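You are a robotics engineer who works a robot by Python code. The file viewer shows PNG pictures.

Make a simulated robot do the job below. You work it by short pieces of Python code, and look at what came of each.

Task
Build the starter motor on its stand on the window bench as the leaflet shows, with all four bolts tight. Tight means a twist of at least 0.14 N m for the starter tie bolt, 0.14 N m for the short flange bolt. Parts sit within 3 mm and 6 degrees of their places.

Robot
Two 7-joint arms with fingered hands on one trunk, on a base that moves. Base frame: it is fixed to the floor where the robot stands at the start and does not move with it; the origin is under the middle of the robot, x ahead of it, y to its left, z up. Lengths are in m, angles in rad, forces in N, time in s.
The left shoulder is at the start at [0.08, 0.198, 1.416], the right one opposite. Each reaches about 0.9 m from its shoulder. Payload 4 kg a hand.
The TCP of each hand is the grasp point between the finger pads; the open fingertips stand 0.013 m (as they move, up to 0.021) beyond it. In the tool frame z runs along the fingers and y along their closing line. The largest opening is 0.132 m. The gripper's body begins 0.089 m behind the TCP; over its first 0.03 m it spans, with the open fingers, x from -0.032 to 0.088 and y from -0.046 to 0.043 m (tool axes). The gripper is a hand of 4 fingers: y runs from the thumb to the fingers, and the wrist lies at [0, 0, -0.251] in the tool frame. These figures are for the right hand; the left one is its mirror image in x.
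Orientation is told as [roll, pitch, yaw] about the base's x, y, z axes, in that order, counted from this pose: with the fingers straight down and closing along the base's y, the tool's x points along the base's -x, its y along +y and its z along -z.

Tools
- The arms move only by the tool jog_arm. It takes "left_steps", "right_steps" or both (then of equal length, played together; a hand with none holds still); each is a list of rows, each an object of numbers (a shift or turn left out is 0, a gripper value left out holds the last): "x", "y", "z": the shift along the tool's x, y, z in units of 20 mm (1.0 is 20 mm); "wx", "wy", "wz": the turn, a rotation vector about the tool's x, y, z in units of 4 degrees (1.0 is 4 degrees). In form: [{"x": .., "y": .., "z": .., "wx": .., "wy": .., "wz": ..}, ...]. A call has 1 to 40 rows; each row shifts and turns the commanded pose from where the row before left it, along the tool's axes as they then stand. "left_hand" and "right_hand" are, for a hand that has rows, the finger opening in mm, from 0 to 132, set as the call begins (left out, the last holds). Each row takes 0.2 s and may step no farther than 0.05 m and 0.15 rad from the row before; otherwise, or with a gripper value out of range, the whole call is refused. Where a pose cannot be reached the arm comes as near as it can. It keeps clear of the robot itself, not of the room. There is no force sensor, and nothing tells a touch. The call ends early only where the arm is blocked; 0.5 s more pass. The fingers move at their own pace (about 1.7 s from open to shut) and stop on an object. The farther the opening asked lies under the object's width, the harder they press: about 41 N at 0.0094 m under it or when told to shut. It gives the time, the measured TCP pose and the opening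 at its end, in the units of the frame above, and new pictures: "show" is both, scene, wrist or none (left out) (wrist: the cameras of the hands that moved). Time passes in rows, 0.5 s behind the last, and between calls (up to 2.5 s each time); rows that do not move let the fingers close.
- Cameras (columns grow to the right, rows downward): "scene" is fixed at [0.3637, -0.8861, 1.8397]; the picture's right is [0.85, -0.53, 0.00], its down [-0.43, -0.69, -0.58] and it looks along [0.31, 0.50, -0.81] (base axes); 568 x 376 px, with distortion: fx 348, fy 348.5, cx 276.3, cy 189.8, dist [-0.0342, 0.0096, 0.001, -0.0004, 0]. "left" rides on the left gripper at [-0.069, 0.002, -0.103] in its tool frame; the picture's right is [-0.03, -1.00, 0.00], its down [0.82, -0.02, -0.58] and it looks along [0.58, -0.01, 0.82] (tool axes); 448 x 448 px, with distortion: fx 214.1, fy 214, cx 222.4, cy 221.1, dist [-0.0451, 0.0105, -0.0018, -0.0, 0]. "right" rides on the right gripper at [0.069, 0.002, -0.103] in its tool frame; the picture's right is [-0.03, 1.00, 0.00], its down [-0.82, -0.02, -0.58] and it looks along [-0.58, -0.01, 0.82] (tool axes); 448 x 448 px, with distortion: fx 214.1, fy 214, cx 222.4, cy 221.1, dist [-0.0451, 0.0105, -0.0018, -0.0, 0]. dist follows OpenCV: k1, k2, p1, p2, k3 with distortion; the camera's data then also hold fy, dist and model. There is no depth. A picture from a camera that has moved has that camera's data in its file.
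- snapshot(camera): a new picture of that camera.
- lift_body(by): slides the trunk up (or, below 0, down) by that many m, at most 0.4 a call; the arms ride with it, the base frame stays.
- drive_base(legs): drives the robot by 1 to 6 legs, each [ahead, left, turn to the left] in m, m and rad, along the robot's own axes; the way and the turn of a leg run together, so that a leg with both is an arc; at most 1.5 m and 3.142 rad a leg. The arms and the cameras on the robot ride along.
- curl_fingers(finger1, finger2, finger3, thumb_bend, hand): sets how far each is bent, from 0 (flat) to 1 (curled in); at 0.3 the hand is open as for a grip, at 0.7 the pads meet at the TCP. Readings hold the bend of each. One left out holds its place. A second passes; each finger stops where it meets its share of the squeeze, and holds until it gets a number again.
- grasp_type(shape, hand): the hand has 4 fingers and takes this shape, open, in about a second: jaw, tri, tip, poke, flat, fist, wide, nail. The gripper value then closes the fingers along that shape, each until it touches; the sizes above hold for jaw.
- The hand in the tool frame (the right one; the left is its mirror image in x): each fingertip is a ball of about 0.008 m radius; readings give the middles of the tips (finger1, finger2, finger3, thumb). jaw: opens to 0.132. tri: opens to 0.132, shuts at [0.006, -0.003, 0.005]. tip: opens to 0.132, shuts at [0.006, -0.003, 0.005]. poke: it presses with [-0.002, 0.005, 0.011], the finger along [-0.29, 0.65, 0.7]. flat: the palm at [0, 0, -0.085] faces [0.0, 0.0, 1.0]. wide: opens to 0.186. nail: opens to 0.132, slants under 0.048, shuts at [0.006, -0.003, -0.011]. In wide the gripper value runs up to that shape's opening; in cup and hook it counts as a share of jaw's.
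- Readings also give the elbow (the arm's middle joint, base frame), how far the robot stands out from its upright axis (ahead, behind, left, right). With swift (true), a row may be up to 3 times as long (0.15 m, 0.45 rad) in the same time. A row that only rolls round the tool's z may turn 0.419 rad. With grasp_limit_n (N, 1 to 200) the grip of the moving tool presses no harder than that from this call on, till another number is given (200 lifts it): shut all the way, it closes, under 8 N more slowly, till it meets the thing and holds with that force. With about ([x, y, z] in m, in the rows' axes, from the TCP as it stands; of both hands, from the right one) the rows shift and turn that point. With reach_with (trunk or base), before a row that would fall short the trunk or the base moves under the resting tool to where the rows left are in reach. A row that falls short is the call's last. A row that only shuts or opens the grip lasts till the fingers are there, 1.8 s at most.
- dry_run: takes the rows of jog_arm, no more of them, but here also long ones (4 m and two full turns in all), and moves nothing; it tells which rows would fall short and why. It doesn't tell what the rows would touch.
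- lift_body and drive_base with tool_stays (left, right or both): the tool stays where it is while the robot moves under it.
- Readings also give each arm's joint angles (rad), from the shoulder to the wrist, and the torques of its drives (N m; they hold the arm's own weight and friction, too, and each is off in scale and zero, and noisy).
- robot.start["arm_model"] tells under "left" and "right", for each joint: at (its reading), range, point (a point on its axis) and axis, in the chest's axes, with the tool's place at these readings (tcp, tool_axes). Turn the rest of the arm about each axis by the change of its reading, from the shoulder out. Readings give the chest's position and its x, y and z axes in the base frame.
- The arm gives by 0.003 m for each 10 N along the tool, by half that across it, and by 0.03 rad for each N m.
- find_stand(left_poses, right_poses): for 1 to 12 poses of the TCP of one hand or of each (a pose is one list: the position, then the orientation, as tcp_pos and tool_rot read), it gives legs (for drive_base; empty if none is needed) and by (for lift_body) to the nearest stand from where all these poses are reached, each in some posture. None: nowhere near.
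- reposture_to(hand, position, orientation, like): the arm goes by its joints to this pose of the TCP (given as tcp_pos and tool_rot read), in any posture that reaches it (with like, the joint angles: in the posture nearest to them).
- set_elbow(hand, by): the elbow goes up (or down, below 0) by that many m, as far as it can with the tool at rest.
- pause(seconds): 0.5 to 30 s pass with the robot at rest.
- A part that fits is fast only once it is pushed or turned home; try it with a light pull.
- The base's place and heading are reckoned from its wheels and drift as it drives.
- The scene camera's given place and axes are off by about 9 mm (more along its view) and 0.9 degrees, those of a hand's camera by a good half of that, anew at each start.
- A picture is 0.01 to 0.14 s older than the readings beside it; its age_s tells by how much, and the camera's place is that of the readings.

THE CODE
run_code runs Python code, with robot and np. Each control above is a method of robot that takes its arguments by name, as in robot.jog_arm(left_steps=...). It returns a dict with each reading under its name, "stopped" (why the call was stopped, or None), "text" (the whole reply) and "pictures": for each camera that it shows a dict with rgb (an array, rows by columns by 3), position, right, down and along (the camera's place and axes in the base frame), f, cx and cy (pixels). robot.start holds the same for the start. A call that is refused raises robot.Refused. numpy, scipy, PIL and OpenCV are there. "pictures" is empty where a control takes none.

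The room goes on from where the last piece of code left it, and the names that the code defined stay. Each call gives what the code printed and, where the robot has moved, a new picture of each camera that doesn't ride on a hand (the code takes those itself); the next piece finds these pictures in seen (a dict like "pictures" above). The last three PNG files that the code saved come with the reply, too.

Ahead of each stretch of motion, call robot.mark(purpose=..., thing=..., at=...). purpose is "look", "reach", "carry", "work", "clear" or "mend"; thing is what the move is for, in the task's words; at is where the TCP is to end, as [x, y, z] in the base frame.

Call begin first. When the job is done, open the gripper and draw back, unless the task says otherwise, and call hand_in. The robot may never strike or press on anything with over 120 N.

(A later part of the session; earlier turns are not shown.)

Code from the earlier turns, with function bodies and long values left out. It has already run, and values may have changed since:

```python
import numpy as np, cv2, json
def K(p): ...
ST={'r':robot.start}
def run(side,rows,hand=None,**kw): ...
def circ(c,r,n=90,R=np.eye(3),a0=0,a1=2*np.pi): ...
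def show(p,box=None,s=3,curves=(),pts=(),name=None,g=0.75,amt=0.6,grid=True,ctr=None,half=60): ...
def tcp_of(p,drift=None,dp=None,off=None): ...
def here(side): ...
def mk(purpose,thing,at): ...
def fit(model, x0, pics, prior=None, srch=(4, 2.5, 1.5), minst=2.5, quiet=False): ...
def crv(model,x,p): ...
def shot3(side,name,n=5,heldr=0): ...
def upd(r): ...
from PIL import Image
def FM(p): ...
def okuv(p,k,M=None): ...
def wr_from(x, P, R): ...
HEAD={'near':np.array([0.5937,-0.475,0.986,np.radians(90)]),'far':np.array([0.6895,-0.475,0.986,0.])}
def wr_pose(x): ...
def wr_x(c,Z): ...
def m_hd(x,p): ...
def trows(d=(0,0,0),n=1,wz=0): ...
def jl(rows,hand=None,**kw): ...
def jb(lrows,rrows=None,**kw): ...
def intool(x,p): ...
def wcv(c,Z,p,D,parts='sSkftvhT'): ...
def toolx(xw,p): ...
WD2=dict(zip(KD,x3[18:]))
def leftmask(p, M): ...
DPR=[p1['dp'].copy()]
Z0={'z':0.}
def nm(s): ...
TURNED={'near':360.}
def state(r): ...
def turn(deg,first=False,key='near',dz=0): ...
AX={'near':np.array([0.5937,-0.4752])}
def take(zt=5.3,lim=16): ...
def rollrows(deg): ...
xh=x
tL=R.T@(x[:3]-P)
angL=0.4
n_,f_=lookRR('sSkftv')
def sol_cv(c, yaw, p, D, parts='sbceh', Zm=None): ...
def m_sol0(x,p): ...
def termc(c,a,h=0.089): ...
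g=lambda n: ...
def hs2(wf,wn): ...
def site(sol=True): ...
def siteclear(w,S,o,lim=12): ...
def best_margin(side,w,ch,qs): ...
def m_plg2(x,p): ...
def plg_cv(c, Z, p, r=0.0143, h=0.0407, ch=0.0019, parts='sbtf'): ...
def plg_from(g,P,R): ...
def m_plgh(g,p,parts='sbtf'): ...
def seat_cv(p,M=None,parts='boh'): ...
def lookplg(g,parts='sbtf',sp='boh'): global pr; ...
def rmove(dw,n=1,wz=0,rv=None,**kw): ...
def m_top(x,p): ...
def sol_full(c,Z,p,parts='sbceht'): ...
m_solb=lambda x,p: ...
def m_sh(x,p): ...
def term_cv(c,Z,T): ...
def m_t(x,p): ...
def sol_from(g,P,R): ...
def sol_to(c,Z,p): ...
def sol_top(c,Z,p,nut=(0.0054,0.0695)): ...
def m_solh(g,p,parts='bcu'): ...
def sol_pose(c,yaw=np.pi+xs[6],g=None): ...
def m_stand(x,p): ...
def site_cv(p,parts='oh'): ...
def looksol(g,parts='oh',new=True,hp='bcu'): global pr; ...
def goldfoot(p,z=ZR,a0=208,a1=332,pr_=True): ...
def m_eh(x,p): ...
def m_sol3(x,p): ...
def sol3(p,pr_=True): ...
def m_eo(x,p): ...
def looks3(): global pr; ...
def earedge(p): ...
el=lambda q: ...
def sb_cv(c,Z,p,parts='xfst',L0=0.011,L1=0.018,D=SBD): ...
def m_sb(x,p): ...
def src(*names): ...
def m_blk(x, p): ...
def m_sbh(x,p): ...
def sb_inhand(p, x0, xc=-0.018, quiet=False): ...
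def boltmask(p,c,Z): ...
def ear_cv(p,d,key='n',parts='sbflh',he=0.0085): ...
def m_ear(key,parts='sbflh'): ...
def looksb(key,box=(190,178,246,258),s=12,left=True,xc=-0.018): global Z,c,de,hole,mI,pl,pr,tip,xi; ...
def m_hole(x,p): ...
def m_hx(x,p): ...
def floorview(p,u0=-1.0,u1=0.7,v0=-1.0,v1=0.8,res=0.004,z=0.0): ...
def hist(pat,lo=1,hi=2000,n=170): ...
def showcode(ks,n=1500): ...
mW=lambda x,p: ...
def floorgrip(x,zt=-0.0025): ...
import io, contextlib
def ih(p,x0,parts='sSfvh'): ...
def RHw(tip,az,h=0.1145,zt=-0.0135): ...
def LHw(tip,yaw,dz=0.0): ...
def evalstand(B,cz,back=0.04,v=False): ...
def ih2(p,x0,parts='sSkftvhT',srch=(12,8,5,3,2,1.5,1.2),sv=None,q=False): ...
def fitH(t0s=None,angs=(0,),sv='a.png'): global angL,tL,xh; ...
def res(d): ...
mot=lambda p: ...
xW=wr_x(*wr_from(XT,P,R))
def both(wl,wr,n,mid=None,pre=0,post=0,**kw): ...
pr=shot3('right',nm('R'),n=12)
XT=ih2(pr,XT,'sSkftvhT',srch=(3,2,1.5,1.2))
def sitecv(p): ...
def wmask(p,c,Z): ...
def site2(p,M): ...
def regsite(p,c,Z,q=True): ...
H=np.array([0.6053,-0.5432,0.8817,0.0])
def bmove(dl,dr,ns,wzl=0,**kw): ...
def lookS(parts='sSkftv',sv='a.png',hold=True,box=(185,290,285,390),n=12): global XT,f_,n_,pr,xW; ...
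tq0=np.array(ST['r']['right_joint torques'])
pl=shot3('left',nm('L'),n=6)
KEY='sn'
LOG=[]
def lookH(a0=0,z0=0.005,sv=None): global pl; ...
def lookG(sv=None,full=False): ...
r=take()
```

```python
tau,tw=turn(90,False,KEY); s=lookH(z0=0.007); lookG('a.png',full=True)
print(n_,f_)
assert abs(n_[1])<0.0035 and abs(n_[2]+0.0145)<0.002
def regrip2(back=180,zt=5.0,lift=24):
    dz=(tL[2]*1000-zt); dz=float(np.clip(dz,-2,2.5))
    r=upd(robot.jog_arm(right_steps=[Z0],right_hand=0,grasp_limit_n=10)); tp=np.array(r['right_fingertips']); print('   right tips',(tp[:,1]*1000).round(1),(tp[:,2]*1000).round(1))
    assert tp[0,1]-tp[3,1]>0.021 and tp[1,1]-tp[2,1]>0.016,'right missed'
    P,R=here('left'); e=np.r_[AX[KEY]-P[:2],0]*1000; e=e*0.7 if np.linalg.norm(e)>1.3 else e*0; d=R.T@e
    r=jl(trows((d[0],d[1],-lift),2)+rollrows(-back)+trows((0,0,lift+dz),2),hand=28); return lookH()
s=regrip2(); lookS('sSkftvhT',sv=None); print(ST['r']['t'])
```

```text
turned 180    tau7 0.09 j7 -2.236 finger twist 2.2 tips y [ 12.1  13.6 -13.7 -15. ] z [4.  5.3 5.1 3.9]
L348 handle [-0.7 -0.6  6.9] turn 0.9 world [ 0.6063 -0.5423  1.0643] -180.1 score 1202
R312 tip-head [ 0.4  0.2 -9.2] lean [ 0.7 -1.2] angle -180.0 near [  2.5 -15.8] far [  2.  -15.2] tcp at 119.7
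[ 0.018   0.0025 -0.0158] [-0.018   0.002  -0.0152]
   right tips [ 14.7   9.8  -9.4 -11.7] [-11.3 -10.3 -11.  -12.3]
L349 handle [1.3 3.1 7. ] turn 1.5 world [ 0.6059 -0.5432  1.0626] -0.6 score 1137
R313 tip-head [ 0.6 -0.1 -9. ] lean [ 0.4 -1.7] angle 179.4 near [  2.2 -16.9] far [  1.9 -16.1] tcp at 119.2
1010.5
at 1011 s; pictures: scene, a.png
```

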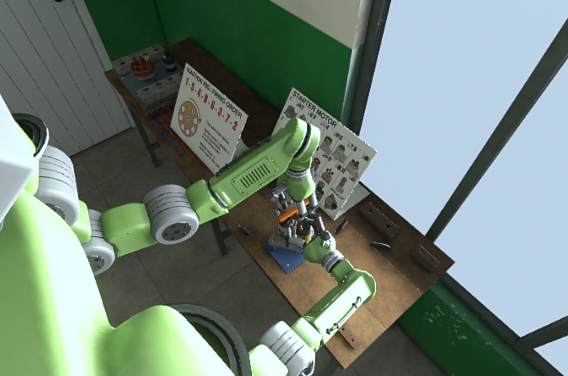

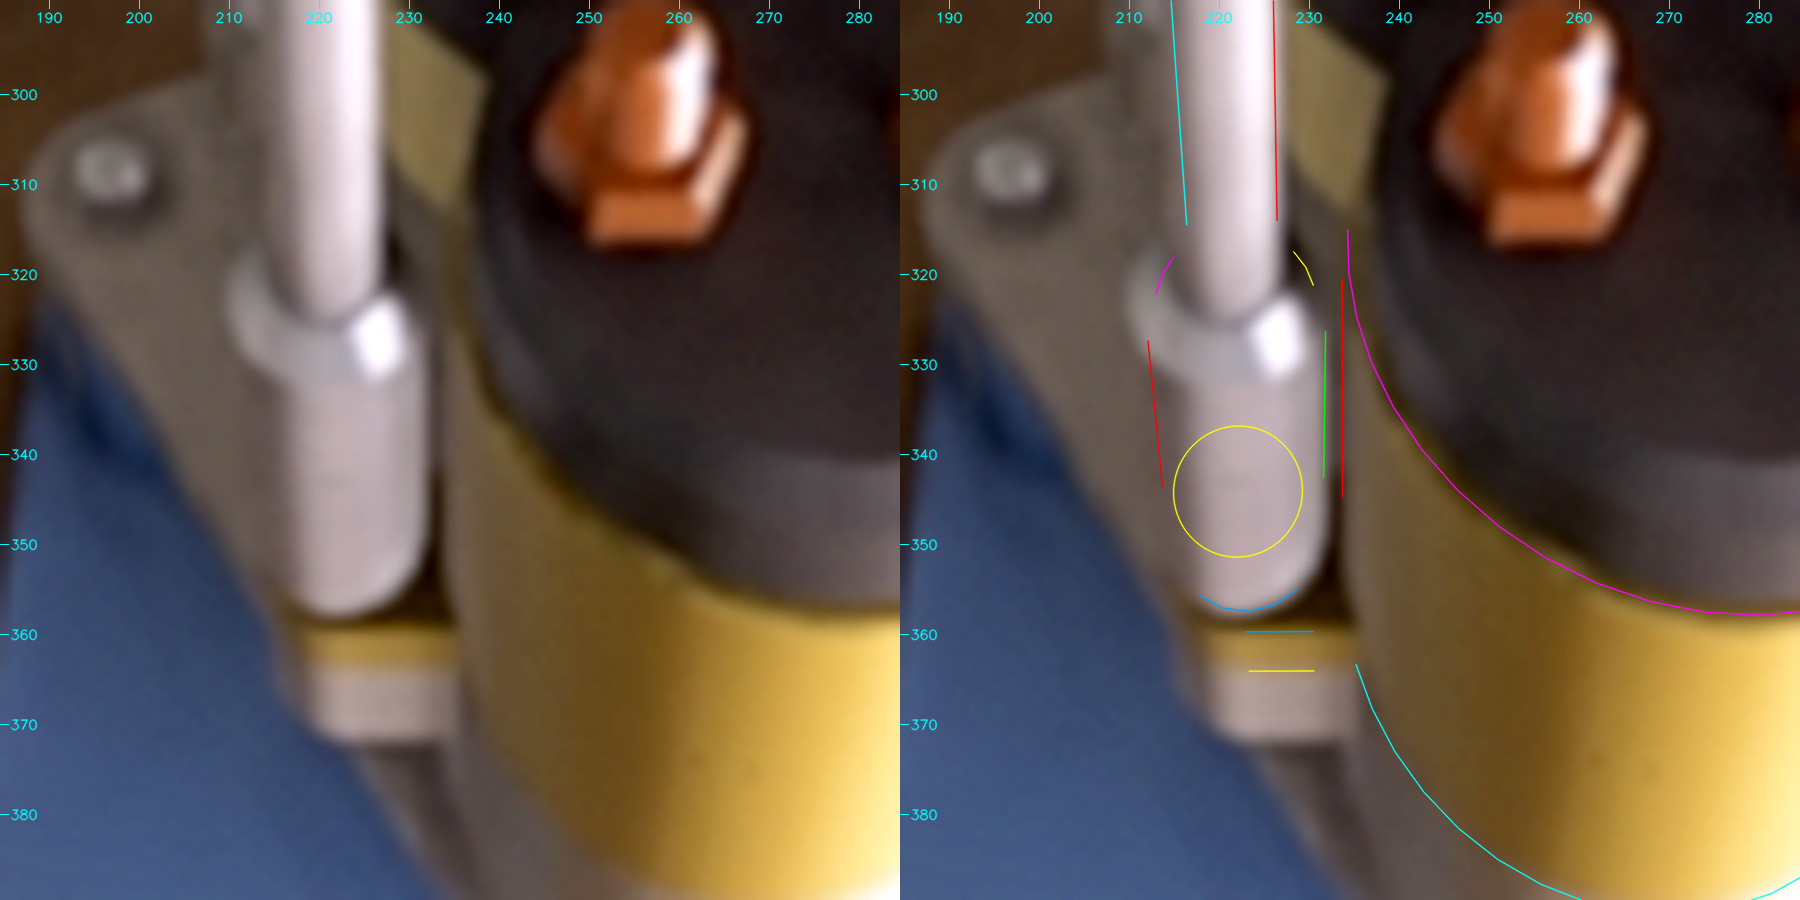

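```python
def turn2(deg,first=False,dz=0):
    rows=rollrows(deg) if not dz else [dict(z=dz/20,wz=5/4)]+rollrows(deg-5)
    if first:
        e=np.array([0,GE[0]*1000,(GE[1]+0.0143)*1000]); e=np.where(np.abs(e)<[9,1.5,1.0],0,np.clip(e*0.8,-2.5,2.5))
        r=jb([Z0]+rows,[Z0]+(trows(e,1) if e.any() else []),right_hand=30)
        if e.any(): print('   guide shift',e.round(1))
    else: r=jl(rows)
    assert not r['stopped'],r['stopped']
    TURNED[KEY]+=deg; print('turned',TURNED[KEY],end=' '); return state(r)
def cycle(steps=(180,)):
    global GE
    take(); hit=False
    for i,a in enumerate(steps):
        tau,tw=turn2(a,i==0,0.8 if i==0 else 0); s=lookH(np.clip(tw,-25,25),z0=0.006)
        if tau<-0.015 or angL<-4.5 or s<800: hit=True; break
    done=i==len(steps)-1; lookG(full=done and not hit); GE=(n_[1:]+f_[1:])/2; LOG.append((KEY,TURNED[KEY],tau,round(angL,1),round(xW[2]*1000,1),round(xh[2]*1000,1)))
    ok=abs(n_[1])<0.0035 and abs(n_[2]+0.0145)<0.0027 and np.hypot(*(xW[:2]-H[:2]))<0.0025
    if hit or not ok: print('STOP hit',hit,'ok',ok); return False
    s=regrip2(); return s>800
GE=np.array([0.0022,-0.0163])
for k in range(3):
    if not cycle(): break
print(LOG,ST['r']['t']); lookS('sSkftvhT')
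```

```text
guide shift [ 0.   1.8 -1.6]
turned 360    tau7 0.06 j7 -2.217 finger twist 0.6 tips y [ 12.8  13.  -13.4 -14. ] z [3.4 4.2 4.2 5.8]
L350 handle [-0.1 -0.5  2.9] turn 0.7 world [ 0.6061 -0.5449  1.063 ] -179.8 score 1245
R314 tip-head [ 0.1 -0.  -8.9] lean [ 0.3 -2.1] angle -180.2 near [  0.7 -15.7] far [  0.4 -14.6] tcp at 118.3
   right tips [ 11.    8.5 -11.3 -14.1] [-10.9 -10.6 -11.1 -10.8]
L351 handle [1.5 5.7 6. ] turn 0.3 world [ 0.6059 -0.5467  1.0609] 0.7 score 1144
turned 540    tau7 0.09 j7 -2.215 finger twist -0.2 tips y [ 11.1  12.4 -13.6 -12.1] z [3.8 3.4 3.5 4.1]
L352 handle [ 0.2 -0.7  3.5] turn 0.1 world [ 0.6038 -0.5467  1.0651] -179.3 score 1187
R315 tip-head [ 0.2 -0.2 -7. ] lean [-0.  -2.5] angle -179.6 near [ -0.3 -16.6] far [ -0.4 -15.3] tcp at 117.0
   right tips [ 12.2   8.4 -10.7 -14.9] [-10.7 -10.8 -11.1 -10.8]
L353 handle [1.2 4.5 5.8] turn 0.0 world [ 0.6069 -0.5472  1.0637] 1.0 score 1154
   guide shift [ 0.   0.  -1.3]
turned 720    tau7 0.05 j7 -2.208 finger twist -0.5 tips y [ 14.   13.5 -12.1 -12. ] z [4.5 3.9 4.4 4.3]
L354 handle [0.8 0.1 3.7] turn -0.1 world [ 0.6044 -0.5458  1.0657] -179.2 score 1222
R316 tip-head [ 0.4 -0.6 -6.5] lean [ 0.1 -2.3] angle -179.6 near [ -1.3 -15.5] far [ -1.4 -14.4] tcp at 117.6
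   right tips [ 11.    6.7 -12.5 -15.1] [-11.2 -11.9 -10.6 -11.4]
L355 handle [-0.6  3.1  5.3] turn -0.1 world [ 0.6048 -0.5445  1.0647] 0.9 score 1112
[('sn', 360, 0.06, np.float64(0.7), np.float64(872.8), np.float64(1063.0)), ('sn', 540, 0.09, np.float64(0.1), np.float64(874.7), np.float64(1065.1)), ('sn', 720, 0.05, np.float64(-0.1), np.float64(875.2), np.float64(1065.7))] 1042.7
R317 tip-head [ 0.5 -0.4 -7.9] lean [-0.1 -2.2] angle -179.1 near [ -1.1 -14.9] far [ -1.  -13.8] tcp at 117.1
at 1043 s; pictures: scene, a.png
```

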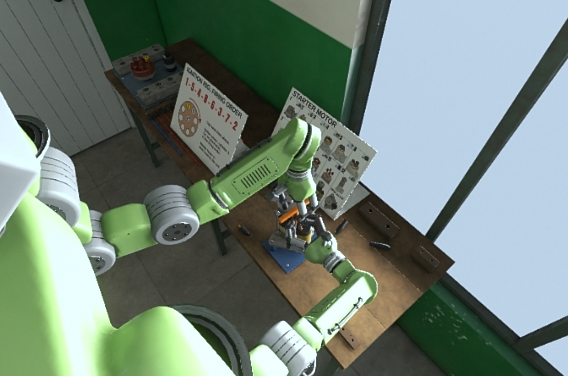

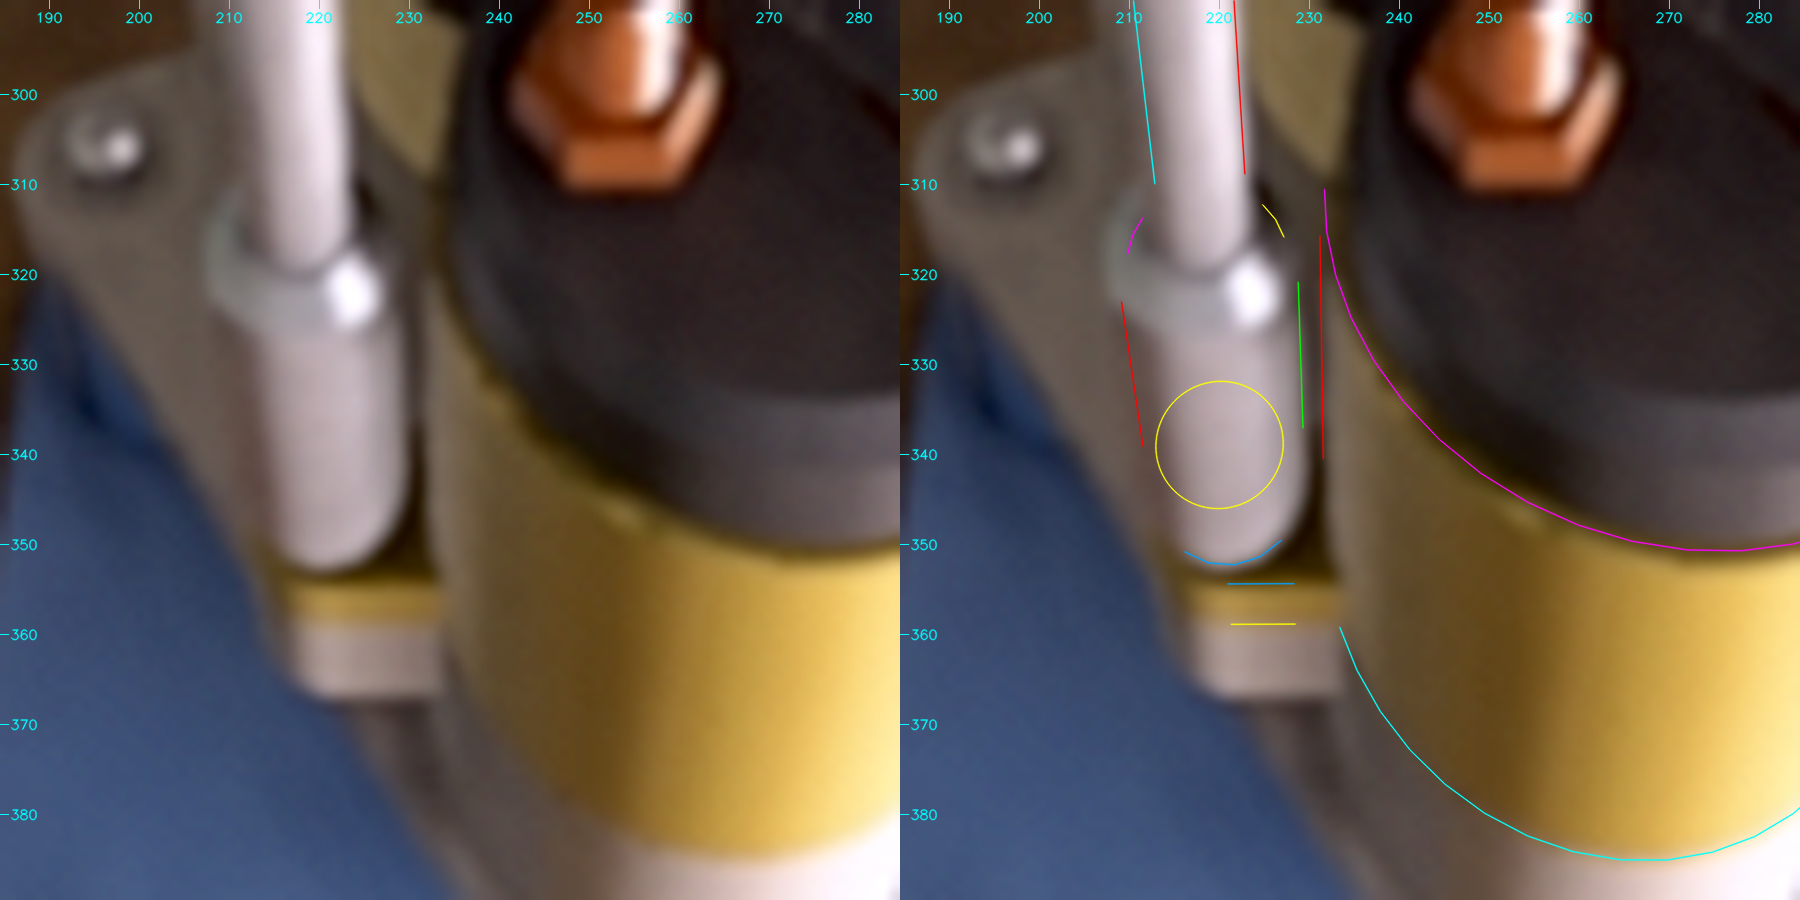

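```python
def turn2(deg,first=False,dz=0):
    if first:
        P,R=here('left'); e=np.r_[AX[KEY]-P[:2],0]*1000; e=e*0.9 if np.linalg.norm(e)>1.0 else e*0; d=R.T@e
        rows=[dict(x=d[0]/20,y=d[1]/20,z=dz/20,wz=5/4)]+rollrows(deg-5)
        g=np.array([0,GE[0]*1000,(GE[1]+0.0143)*1000]); g=np.where(np.abs(g)<[9,1.5,1.0],0,np.clip(g*0.8,-2.5,2.5))
        r=jb([Z0]+rows,[Z0]+(trows(g,1) if g.any() else []),right_hand=30); print('   left shift',e.round(1),'guide shift',g.round(1))
    else: r=jl(rollrows(deg) if not dz else [dict(z=dz/20,wz=5/4)]+rollrows(deg-5))
    assert not r['stopped'],r['stopped']
    TURNED[KEY]+=deg; print('turned',TURNED[KEY],end=' '); return state(r)
GE=np.array([-0.0002,-0.0117]); tq0=np.array(ST['r']['left_joint torques'])
r=take(); state(r); tau,tw=turn2(180,True,4.0); print((np.array(ST['r']['left_joint torques'])-tq0).round(2)); s=lookH(z0=0.004); xW[2]-=0.002; xW[4]=-0.023; lookG('a.png',full=True); GE=(n_[1:]+f_[1:])/2
```

```text
tau7 0.1 j7 0.768 finger twist -0.3 tips y [ 12.3  13.1 -12.9 -11.7] z [4.  3.7 3.6 3.6]
   left shift [-0.2  2.7  0. ] guide shift [0.  0.  2.1]
turned 900    tau7 0.04 j7 -2.211 finger twist -0.7 tips y [ 14.6  13.7 -13.4 -13.4] z [4.5 2.9 4.8 4.8]
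[-0.61  1.55  0.72  0.12 -0.18  0.18  0.  ]
L356 handle [-0.8  0.3  4.2] turn -0.8 world [ 0.6066 -0.5423  1.0617] -178.5 score 1228
R318 tip-head [  0.5   0.1 -10.1] lean [ 0.8 -1.7] angle -177.7 near [  1.6 -16.1] far [  1.  -15.3] tcp at 119.7
at 1049 s; pictures: scene, a.png
```

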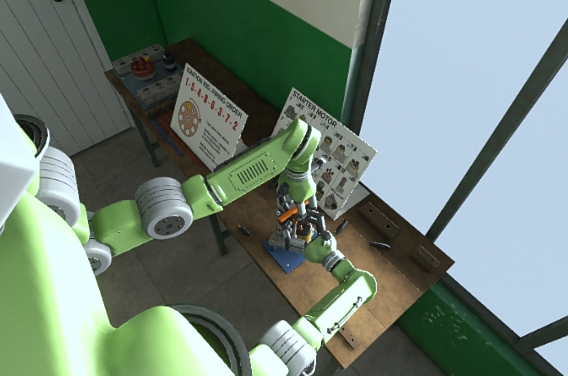

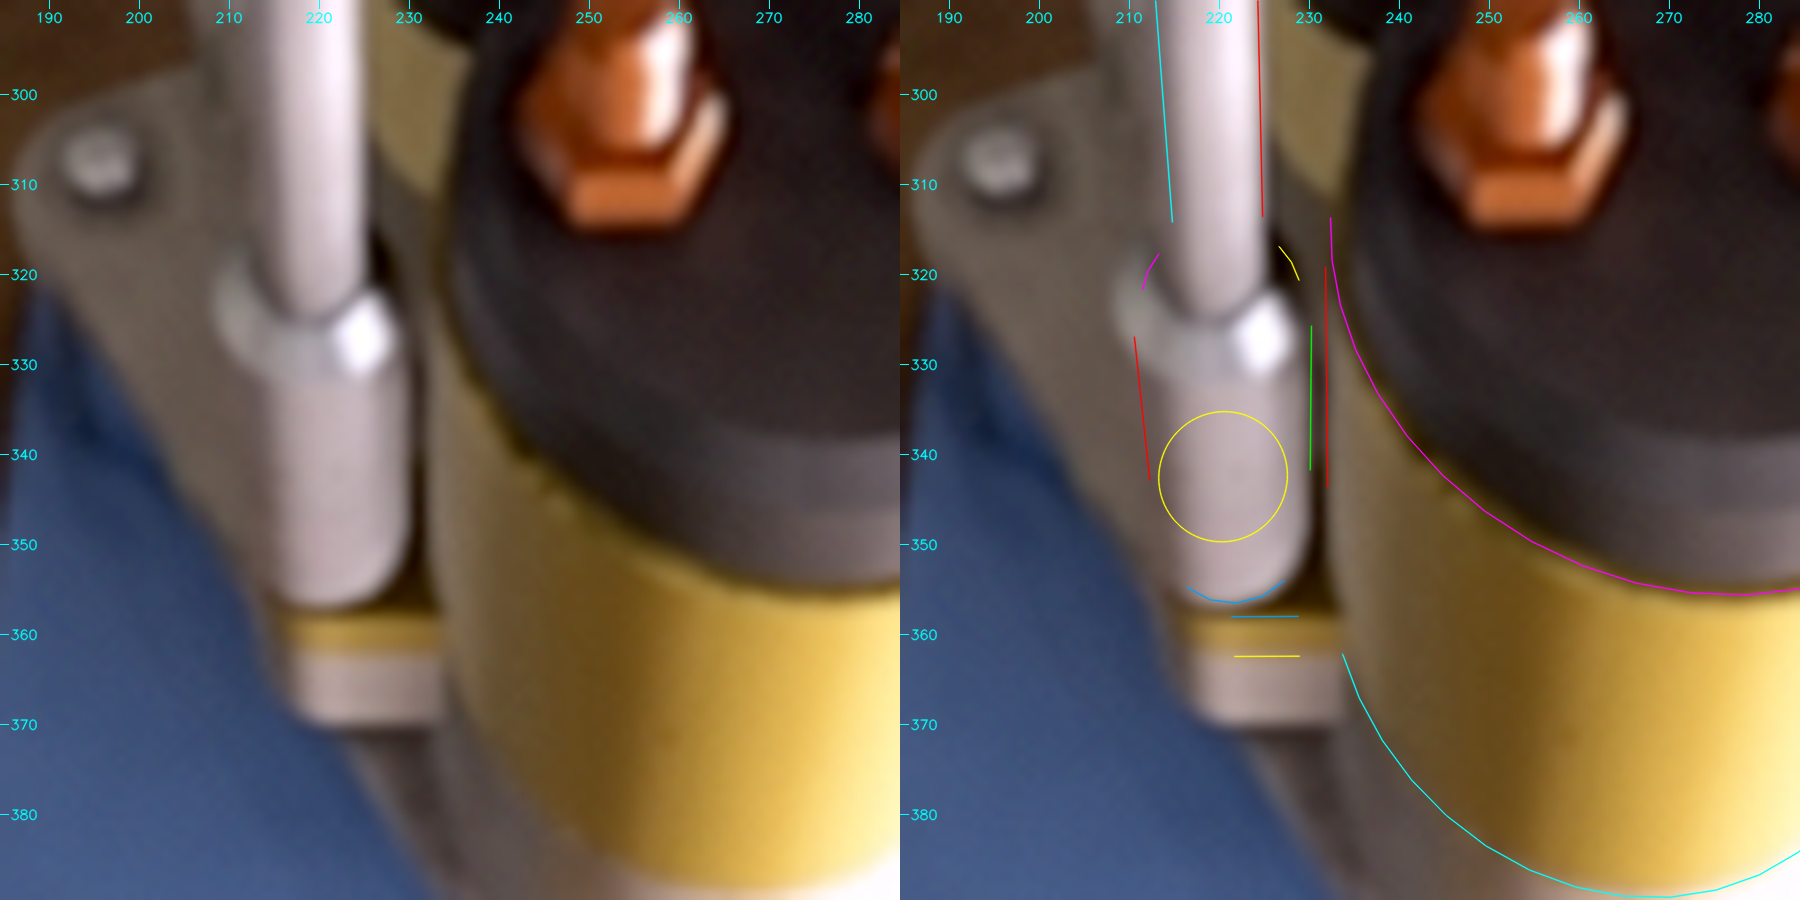

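```python
Z00={'sn':-8.45}
def cycle(steps=(180,),lim=16,rg=True):
    global GE
    dz=float(np.clip((xW[2]-H[2])*1000-(Z00[KEY]-min(TURNED[KEY]+90,1440)/360)+1.0,0.5,3.5))
    take(lim=lim); hit=False
    for i,a in enumerate(steps):
        tau,tw=turn2(a,i==0,dz if i==0 else 0); s=lookH(np.clip(tw,-25,25),z0=0.005)
        if tau<-0.015 or angL<-4.5 or s<800: hit=True; break
    done=i==len(steps)-1; lookG(full=done and not hit); GE=(n_[1:]+f_[1:])/2; LOG.append((KEY,TURNED[KEY],tau,round(float(angL),1),round(float(xW[2]-H[2])*1000,1),round(float(xh[2])*1000,1)))
    ok=abs(n_[1])<0.0035 and abs(n_[2]+0.0145)<0.0027 and np.hypot(*(xW[:2]-H[:2]))<0.0025
    if hit or not ok: print('STOP hit',hit,'ok',ok); return False
    if not rg: return True
    s=regrip2(); return s>800
s=regrip2(); assert s>800
for st in ((180,),(90,45,45)):
    if not cycle(st): break
print(LOG[-3:],ST['r']['t']); lookG('a.png')
```

```text
right tips [ 12.9   9.2  -9.8 -13.3] [-11.4 -10.6 -11.3 -11.6]
L357 handle [0.8 0.8 6.2] turn -1.1 world [ 0.6051 -0.5424  1.0604] 1.8 score 1086
   left shift [0. 0. 0.] guide shift [ 0.   0.  -1.1]
turned 1080    tau7 0.1 j7 -2.201 finger twist -1.1 tips y [ 13.   11.7 -13.5 -13.4] z [3.2 3.4 3.4 4.3]
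L358 handle [ 0.8 -0.7  3.8] turn -1.0 world [ 0.6046 -0.5437  1.0612] -178.7 score 1144
R319 tip-head [-0.4 -0.4 -9.7] lean [ 1.  -2.6] angle -182.1 near [  0.7 -17.6] far [  0.  -16.1] tcp at 119.4
STOP hit False ok False
[('sn', 540, 0.09, np.float64(0.1), np.float64(874.7), np.float64(1065.1)), ('sn', 720, 0.05, np.float64(-0.1), np.float64(875.2), np.float64(1065.7)), ('sn', 1080, 0.1, -1.0, -9.7, 1061.2)] 1058.4
R320 tip-head [ -0.4  -0.1 -10.2] lean [ 0.9 -2.5] angle -178.7 near [  0.6 -17. ] far [  0.  -15.7] tcp at 119.9
at 1058 s; pictures: scene, a.png
```

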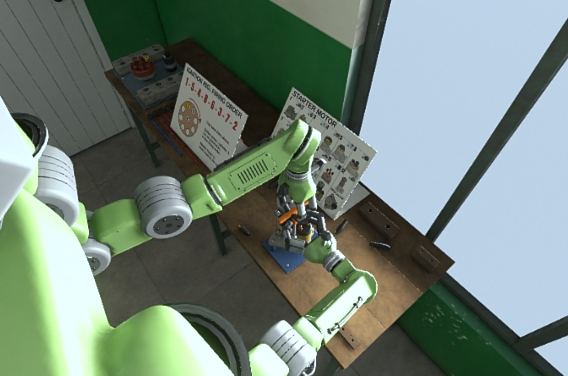

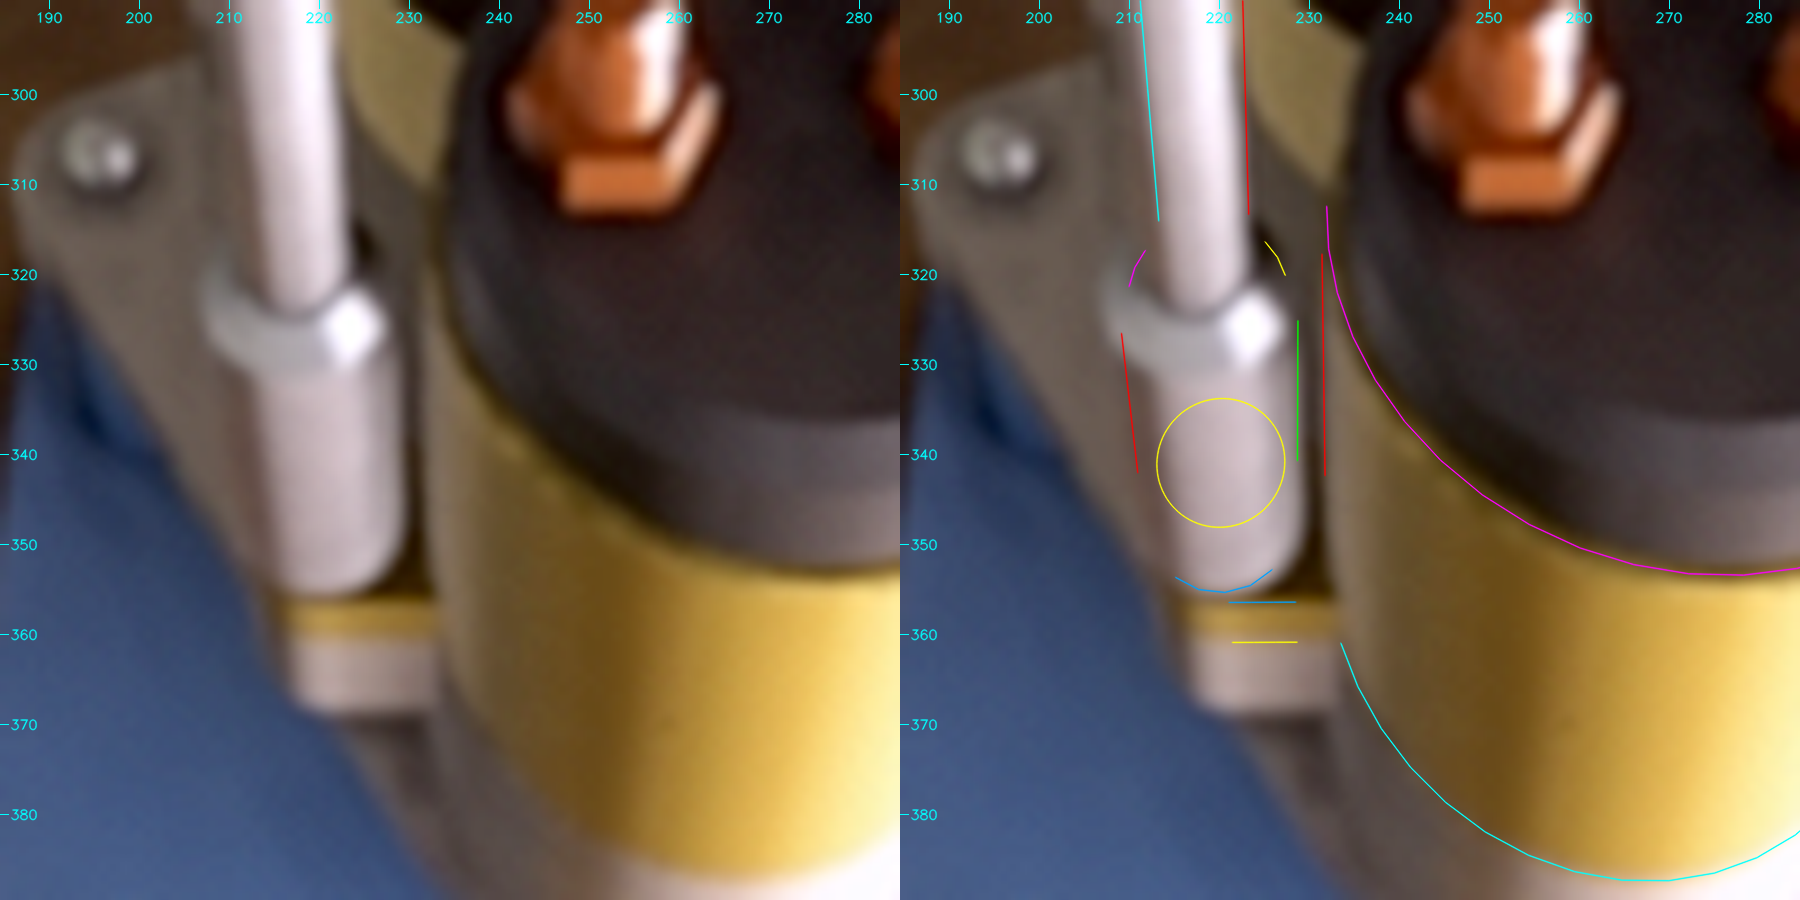

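```python
def regrip2(back=180,zt=5.6,lift=24):
    global GE
    dz=float(np.clip(tL[2]*1000-zt,-2.5,2.5))
    g=np.array([0,GE[0]*1000,(GE[1]+0.0145)*1000]); g=np.where(np.abs(g)<[9,2.2,1.5],0,np.clip(g*0.8,-2.5,2.5))
    if g.any(): run('right',trows(g,1)); GE=GE-g[1:]/1000; print('   guide shift',g.round(1))
    r=upd(robot.jog_arm(right_steps=[Z0],right_hand=0,grasp_limit_n=10)); tp=np.array(r['right_fingertips']); print('   right tips',(tp[:,1]*1000).round(1),(tp[:,2]*1000).round(1))
    assert tp[0,1]-tp[3,1]>0.021 and tp[1,1]-tp[2,1]>0.016,'right missed'
    P,R=here('left'); e=np.r_[AX[KEY]-P[:2],0]*1000; e=e*0.7 if np.linalg.norm(e)>1.3 else e*0; d=R.T@e
    r=jl(trows((d[0],d[1],-lift),2)+rollrows(-back)+trows((0,0,lift+dz),2),hand=28); return lookH()
GE=(n_[1:]+f_[1:])/2
s=regrip2(); assert s>800
GE=np.array([0,-0.0143]); take(zt=6.0)
for i,a in enumerate((90,45,45)):
    tau,tw=turn2(a,i==0,3.0 if i==0 else 0); s=lookH(np.clip(tw,-25,25)); print(ST['r']['left_joint torques'])
    if tau<-0.015 or angL<-4.5 or s<800: break
xW[2]-=0.001; lookG('a.png'); GE=(n_[1:]+f_[1:])/2
```

```text
guide shift [ 0.   0.  -1.5]
   right tips [  9.3   6.3 -11.6 -15. ] [-10.7 -12.5 -11.  -12.4]
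L359 handle [-1.4  2.2  7.2] turn -0.7 world [ 0.6033 -0.5424  1.0587] 1.6 score 1033
   left shift [0. 0. 0.] guide shift [0. 0. 0.]
turned 1170    tau7 0.11 j7 -0.641 finger twist -2.3 tips y [ 14.7  13.3 -13.  -11.5] z [4.5 3.5 4.6 4.1]
L360 handle [-1.5  0.   4.1] turn -1.4 world [ 0.606  -0.5406  1.0609] -87.9 score 1250
[-0.07, 13.71, 12.7, 4.34, -0.05, -0.2, 0.11]
turned 1215    tau7 0.06 j7 -1.428 finger twist -2.3 tips y [ 14.7  13.3 -13.  -11.5] z [4.5 3.5 4.6 4.1]
L361 handle [-1.5 -0.1  3.9] turn -1.8 world [ 0.6072 -0.5416  1.0606] -132.6 score 1266
[-0.1, 13.98, 13.47, 4.36, -0.14, -0.22, 0.06]
turned 1260    tau7 0.05 j7 -2.196 finger twist -2.9 tips y [ 14.7  12.5 -13.  -11.5] z [4.5 4.4 4.6 4.1]
L362 handle [-1.6 -0.1  3. ] turn -2.0 world [ 0.6072 -0.5431  1.0597] -177.4 score 1215
[0.16, 13.64, 13.47, 4.01, -0.17, -0.06, 0.05]
R321 tip-head [  0.3   0.3 -11.5] lean [ 0.9 -1.9] angle -177.4 near [  1.5 -14. ] far [  0.8 -13. ] tcp at 121.3
at 1070 s; pictures: scene, a.png
```

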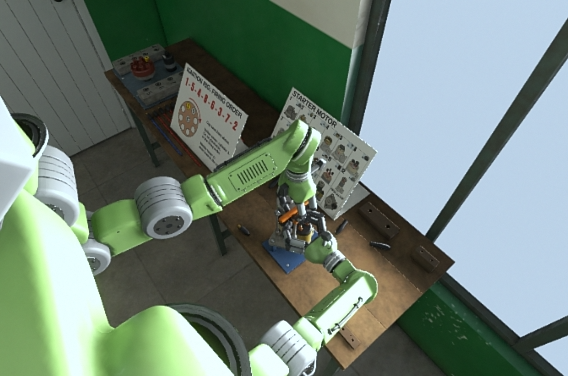

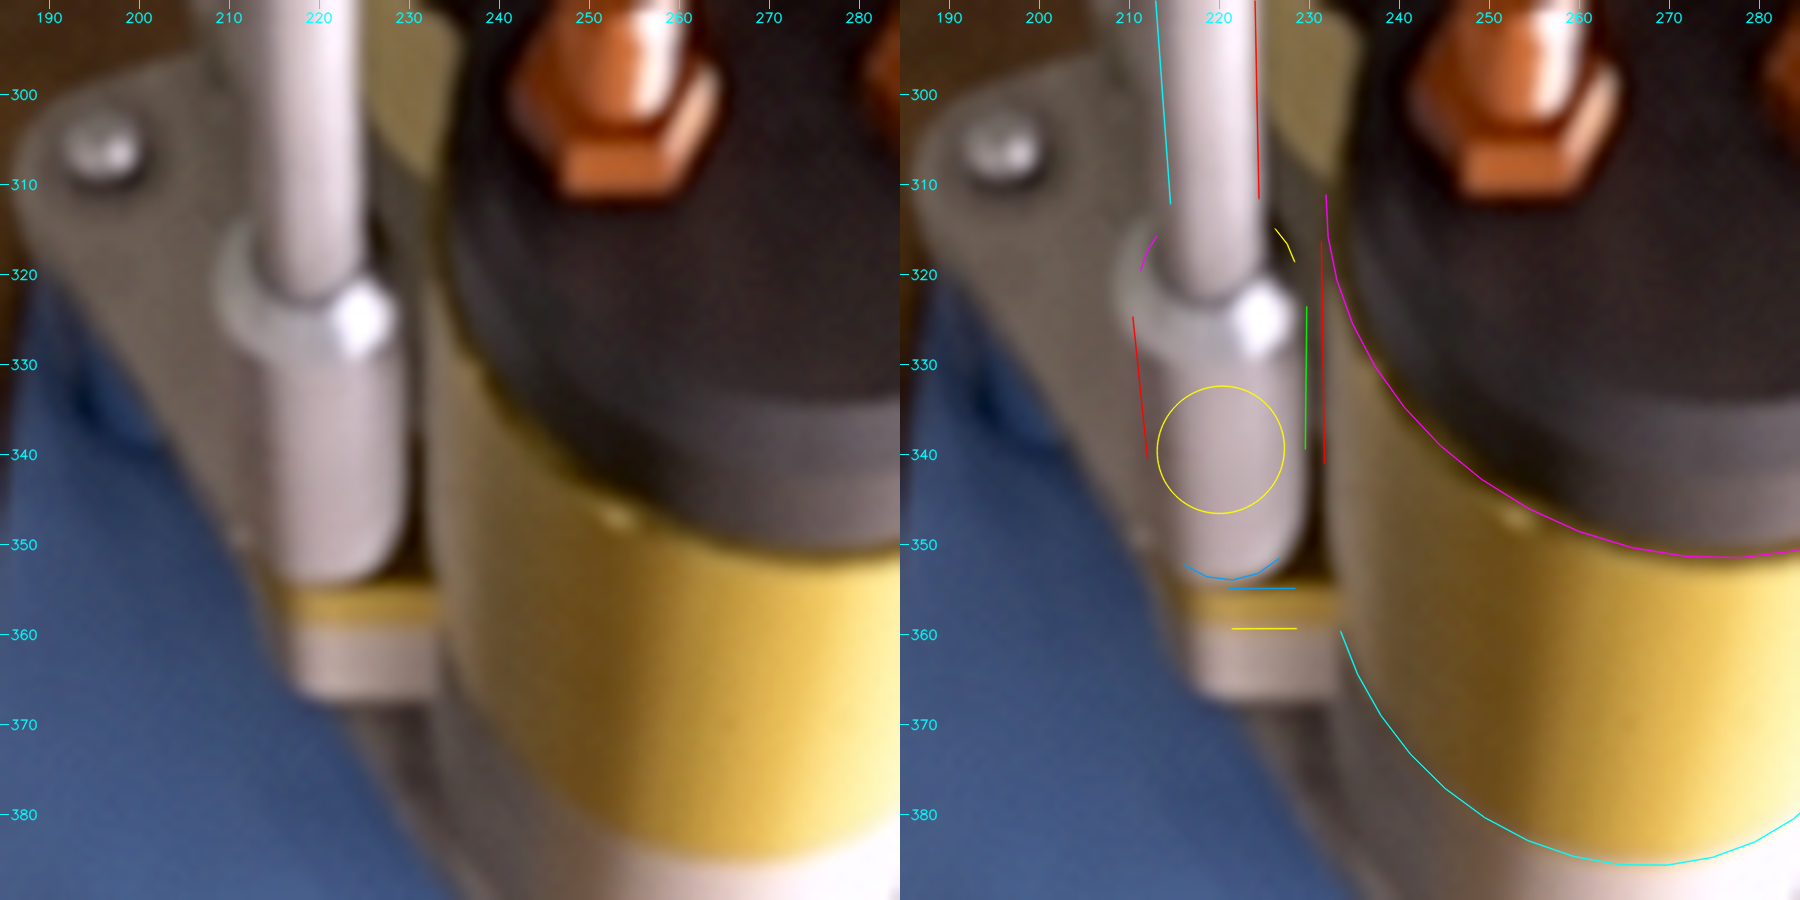

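```python
pref=pr
s=regrip2(back=182,zt=5.4); assert s>800
def take2(zt=5.5):
    d=np.array([tL[0]*1000-0.3,tL[1]*1000+0.3,tL[2]*1000-zt]); d=np.where(np.abs(d)<[2.0,2.0,1.0],0,d*0.8); a=angL if abs(angL)>2 else 0
    assert np.abs(d).max()<4.5 and abs(a)<8.5,(d,a)
    if d.any() or a: jl(trows(d,1,wz=a)); print('   take shift',d.round(1),a)
    return jl([Z0],hand=11.0,grasp_limit_n=22)
GE=np.array([0,-0.0143]); r=take2(); state(r)
for i in range(6):
    tau,tw=turn2(30,i==0,1.5 if i==0 else 0); s=lookH(np.clip(angL-1,-25,25),z0=tL[2])
    if tau<-0.05 or angL<-5.5 or s<800 or not 0.002<tL[2]<0.0075: break
lookG('a.png'); GE=(n_[1:]+f_[1:])/2
```

```text
right tips [ 11.5   9.1 -10.  -12.7] [-10.8 -11.2 -11.1 -11. ]
L363 handle [ 1.  -0.5  5.1] turn 0.3 world [ 0.6054 -0.5416  1.0605] 2.7 score 1165
   tau7 0.05 j7 0.834 finger twist -1.2 tips y [ 14.   13.5 -12.9 -11.9] z [4.5 5.3 4.8 4.5]
   left shift [-0.  0.  0.] guide shift [0. 0. 0.]
turned 1290    tau7 0.06 j7 0.36 finger twist -0.2 tips y [ 13.   12.9 -12.1 -11.9] z [4.2 4.1 4.2 4.5]
L364 handle [-0.3  0.6  2.6] turn -0.0 world [ 0.606  -0.5423  1.0614] -27.1 score 1068
turned 1320    tau7 0.08 j7 -0.12 finger twist -0.4 tips y [ 13.7  12.9 -12.  -12.3] z [4.8 4.1 4.8 4.6]
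L365 handle [1.8 0.4 4.3] turn -0.1 world [ 0.6075 -0.5434  1.0601] -57.6 score 1054
turned 1350    tau7 0.14 j7 -0.609 finger twist -0.6 tips y [ 13.7  12.9 -12.3 -12.4] z [4.8 4.1 4.5 3.4]
L366 handle [-0.5  0.4  2.3] turn -0.2 world [ 0.6069 -0.5412  1.0619] -87.3 score 1165
turned 1380    tau7 0.08 j7 -1.126 finger twist -0.6 tips y [ 13.7  12.9 -12.3 -12.4] z [4.8 4.1 4.5 3.4]
L367 handle [2.1 0.3 3.6] turn 0.1 world [ 0.6054 -0.5429  1.0606] -117.2 score 1061
turned 1410    tau7 0.07 j7 -1.656 finger twist -0.6 tips y [ 13.7  12.9 -12.3 -12.4] z [4.8 4.1 4.5 3.4]
L368 handle [1.3 0.3 3.3] turn -0.1 world [ 0.6048 -0.5421  1.06  ] -147.3 score 1100
turned 1440    tau7 0.03 j7 -2.157 finger twist -0.4 tips y [ 13.5  12.9 -12.3 -12.4] z [4.2 4.1 4.5 3.4]
L369 handle [1.4 0.2 3.3] turn -0.2 world [ 0.6057 -0.5414  1.0607] -176.7 score 1124
R322 tip-head [ -0.3   0.3 -11.9] lean [ 1.2 -1.9] angle -176.7 near [  1.2 -14. ] far [  0.4 -13.1] tcp at 121.8
at 1086 s; pictures: scene, a.png
```

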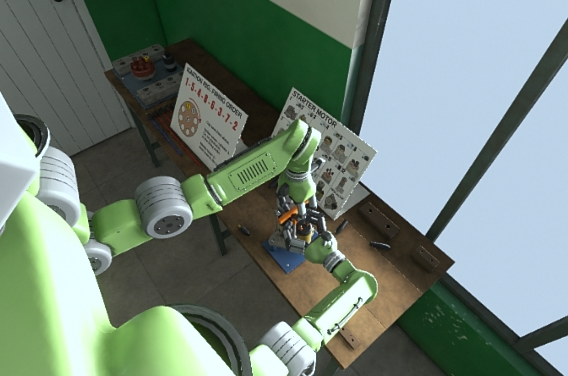

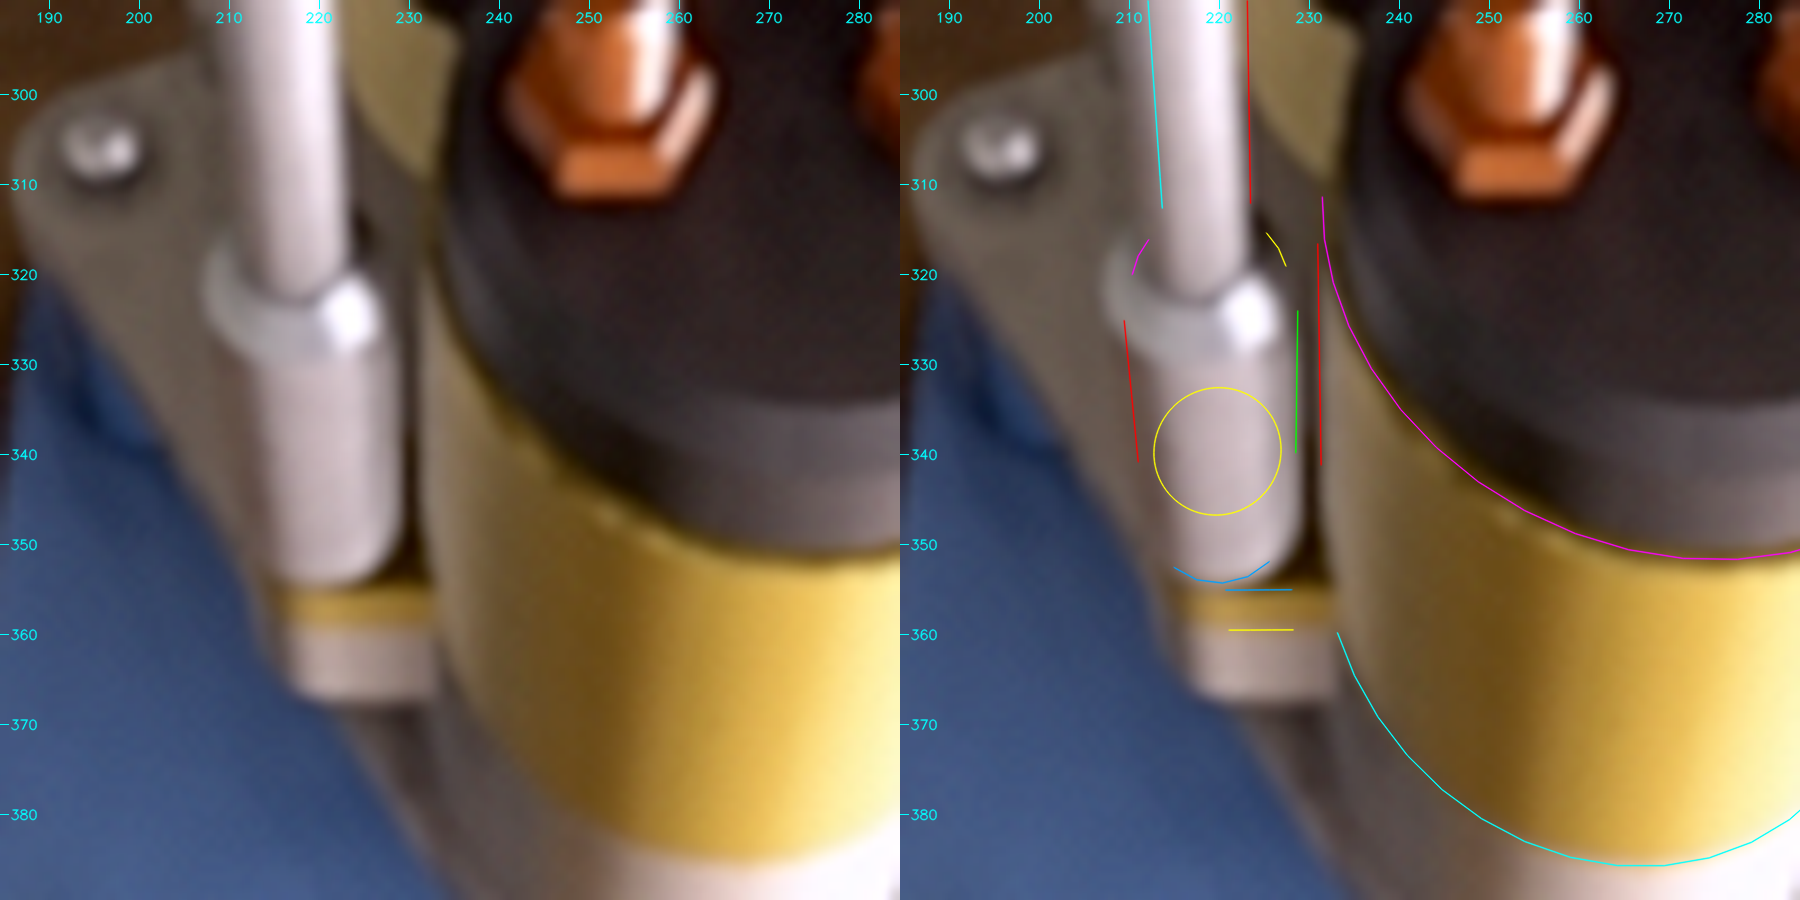

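```python
def firmstroke(steps,dz=1.5,tmax=-0.04):
    global GE
    GE=np.array([0,-0.0143]); r=take2(zt=5.8); state(r)
    for i,a in enumerate(steps):
        tau,tw=turn2(a,i==0,dz if i==0 else 0); s=lookH(np.clip(angL-1,-25,25),z0=tL[2])
        if tau<tmax or angL<-3.5 or s<800 or not 0.0015<tL[2]<0.0078: break
    lookG('a.png'); GE=(n_[1:]+f_[1:])/2; return i
s=regrip2(zt=5.8); assert s>800
firmstroke((45,45,45,45))
```

```text
right tips [  9.1   6.8 -11.9 -14.8] [-11.5 -12.  -12.9 -12. ]
L370 handle [-1.5 -0.8  7.4] turn -2.1 world [ 0.6036 -0.5412  1.0601] 4.6 score 1185
   take shift [0.  0.  1.3] -2.0705594164349423
   tau7 0.07 j7 0.817 finger twist 1.4 tips y [ 11.4  12.2 -12.8 -13.8] z [4.1 3.5 4.7 3.7]
   left shift [ 1.8 -0.1  0. ] guide shift [0. 0. 0.]
turned 1485    tau7 0.06 j7 0.14 finger twist -1.0 tips y [ 11.4  10.9 -12.8 -12. ] z [4.1 3.8 4.7 4. ]
L371 handle [-1.2 -0.8  4.1] turn -1.4 world [ 0.6068 -0.5405  1.0611] -38.6 score 1159
turned 1530    tau7 -0.13 j7 -0.574 finger twist -1.8 tips y [ 12.   10.  -12.8 -12.5] z [4.2 3.1 4.7 2.8]
L372 handle [-1.2 -0.6  4.5] turn -2.6 world [ 0.607  -0.5403  1.0609] -82.2 score 1149
R323 tip-head [  0.2   0.5 -10.8] lean [ 0.5 -1.1] angle -82.2 near [ -0.1 -11.7] far [ -0.5 -11.3] tcp at 120.7
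at 1098 s; pictures: scene, a.png
```

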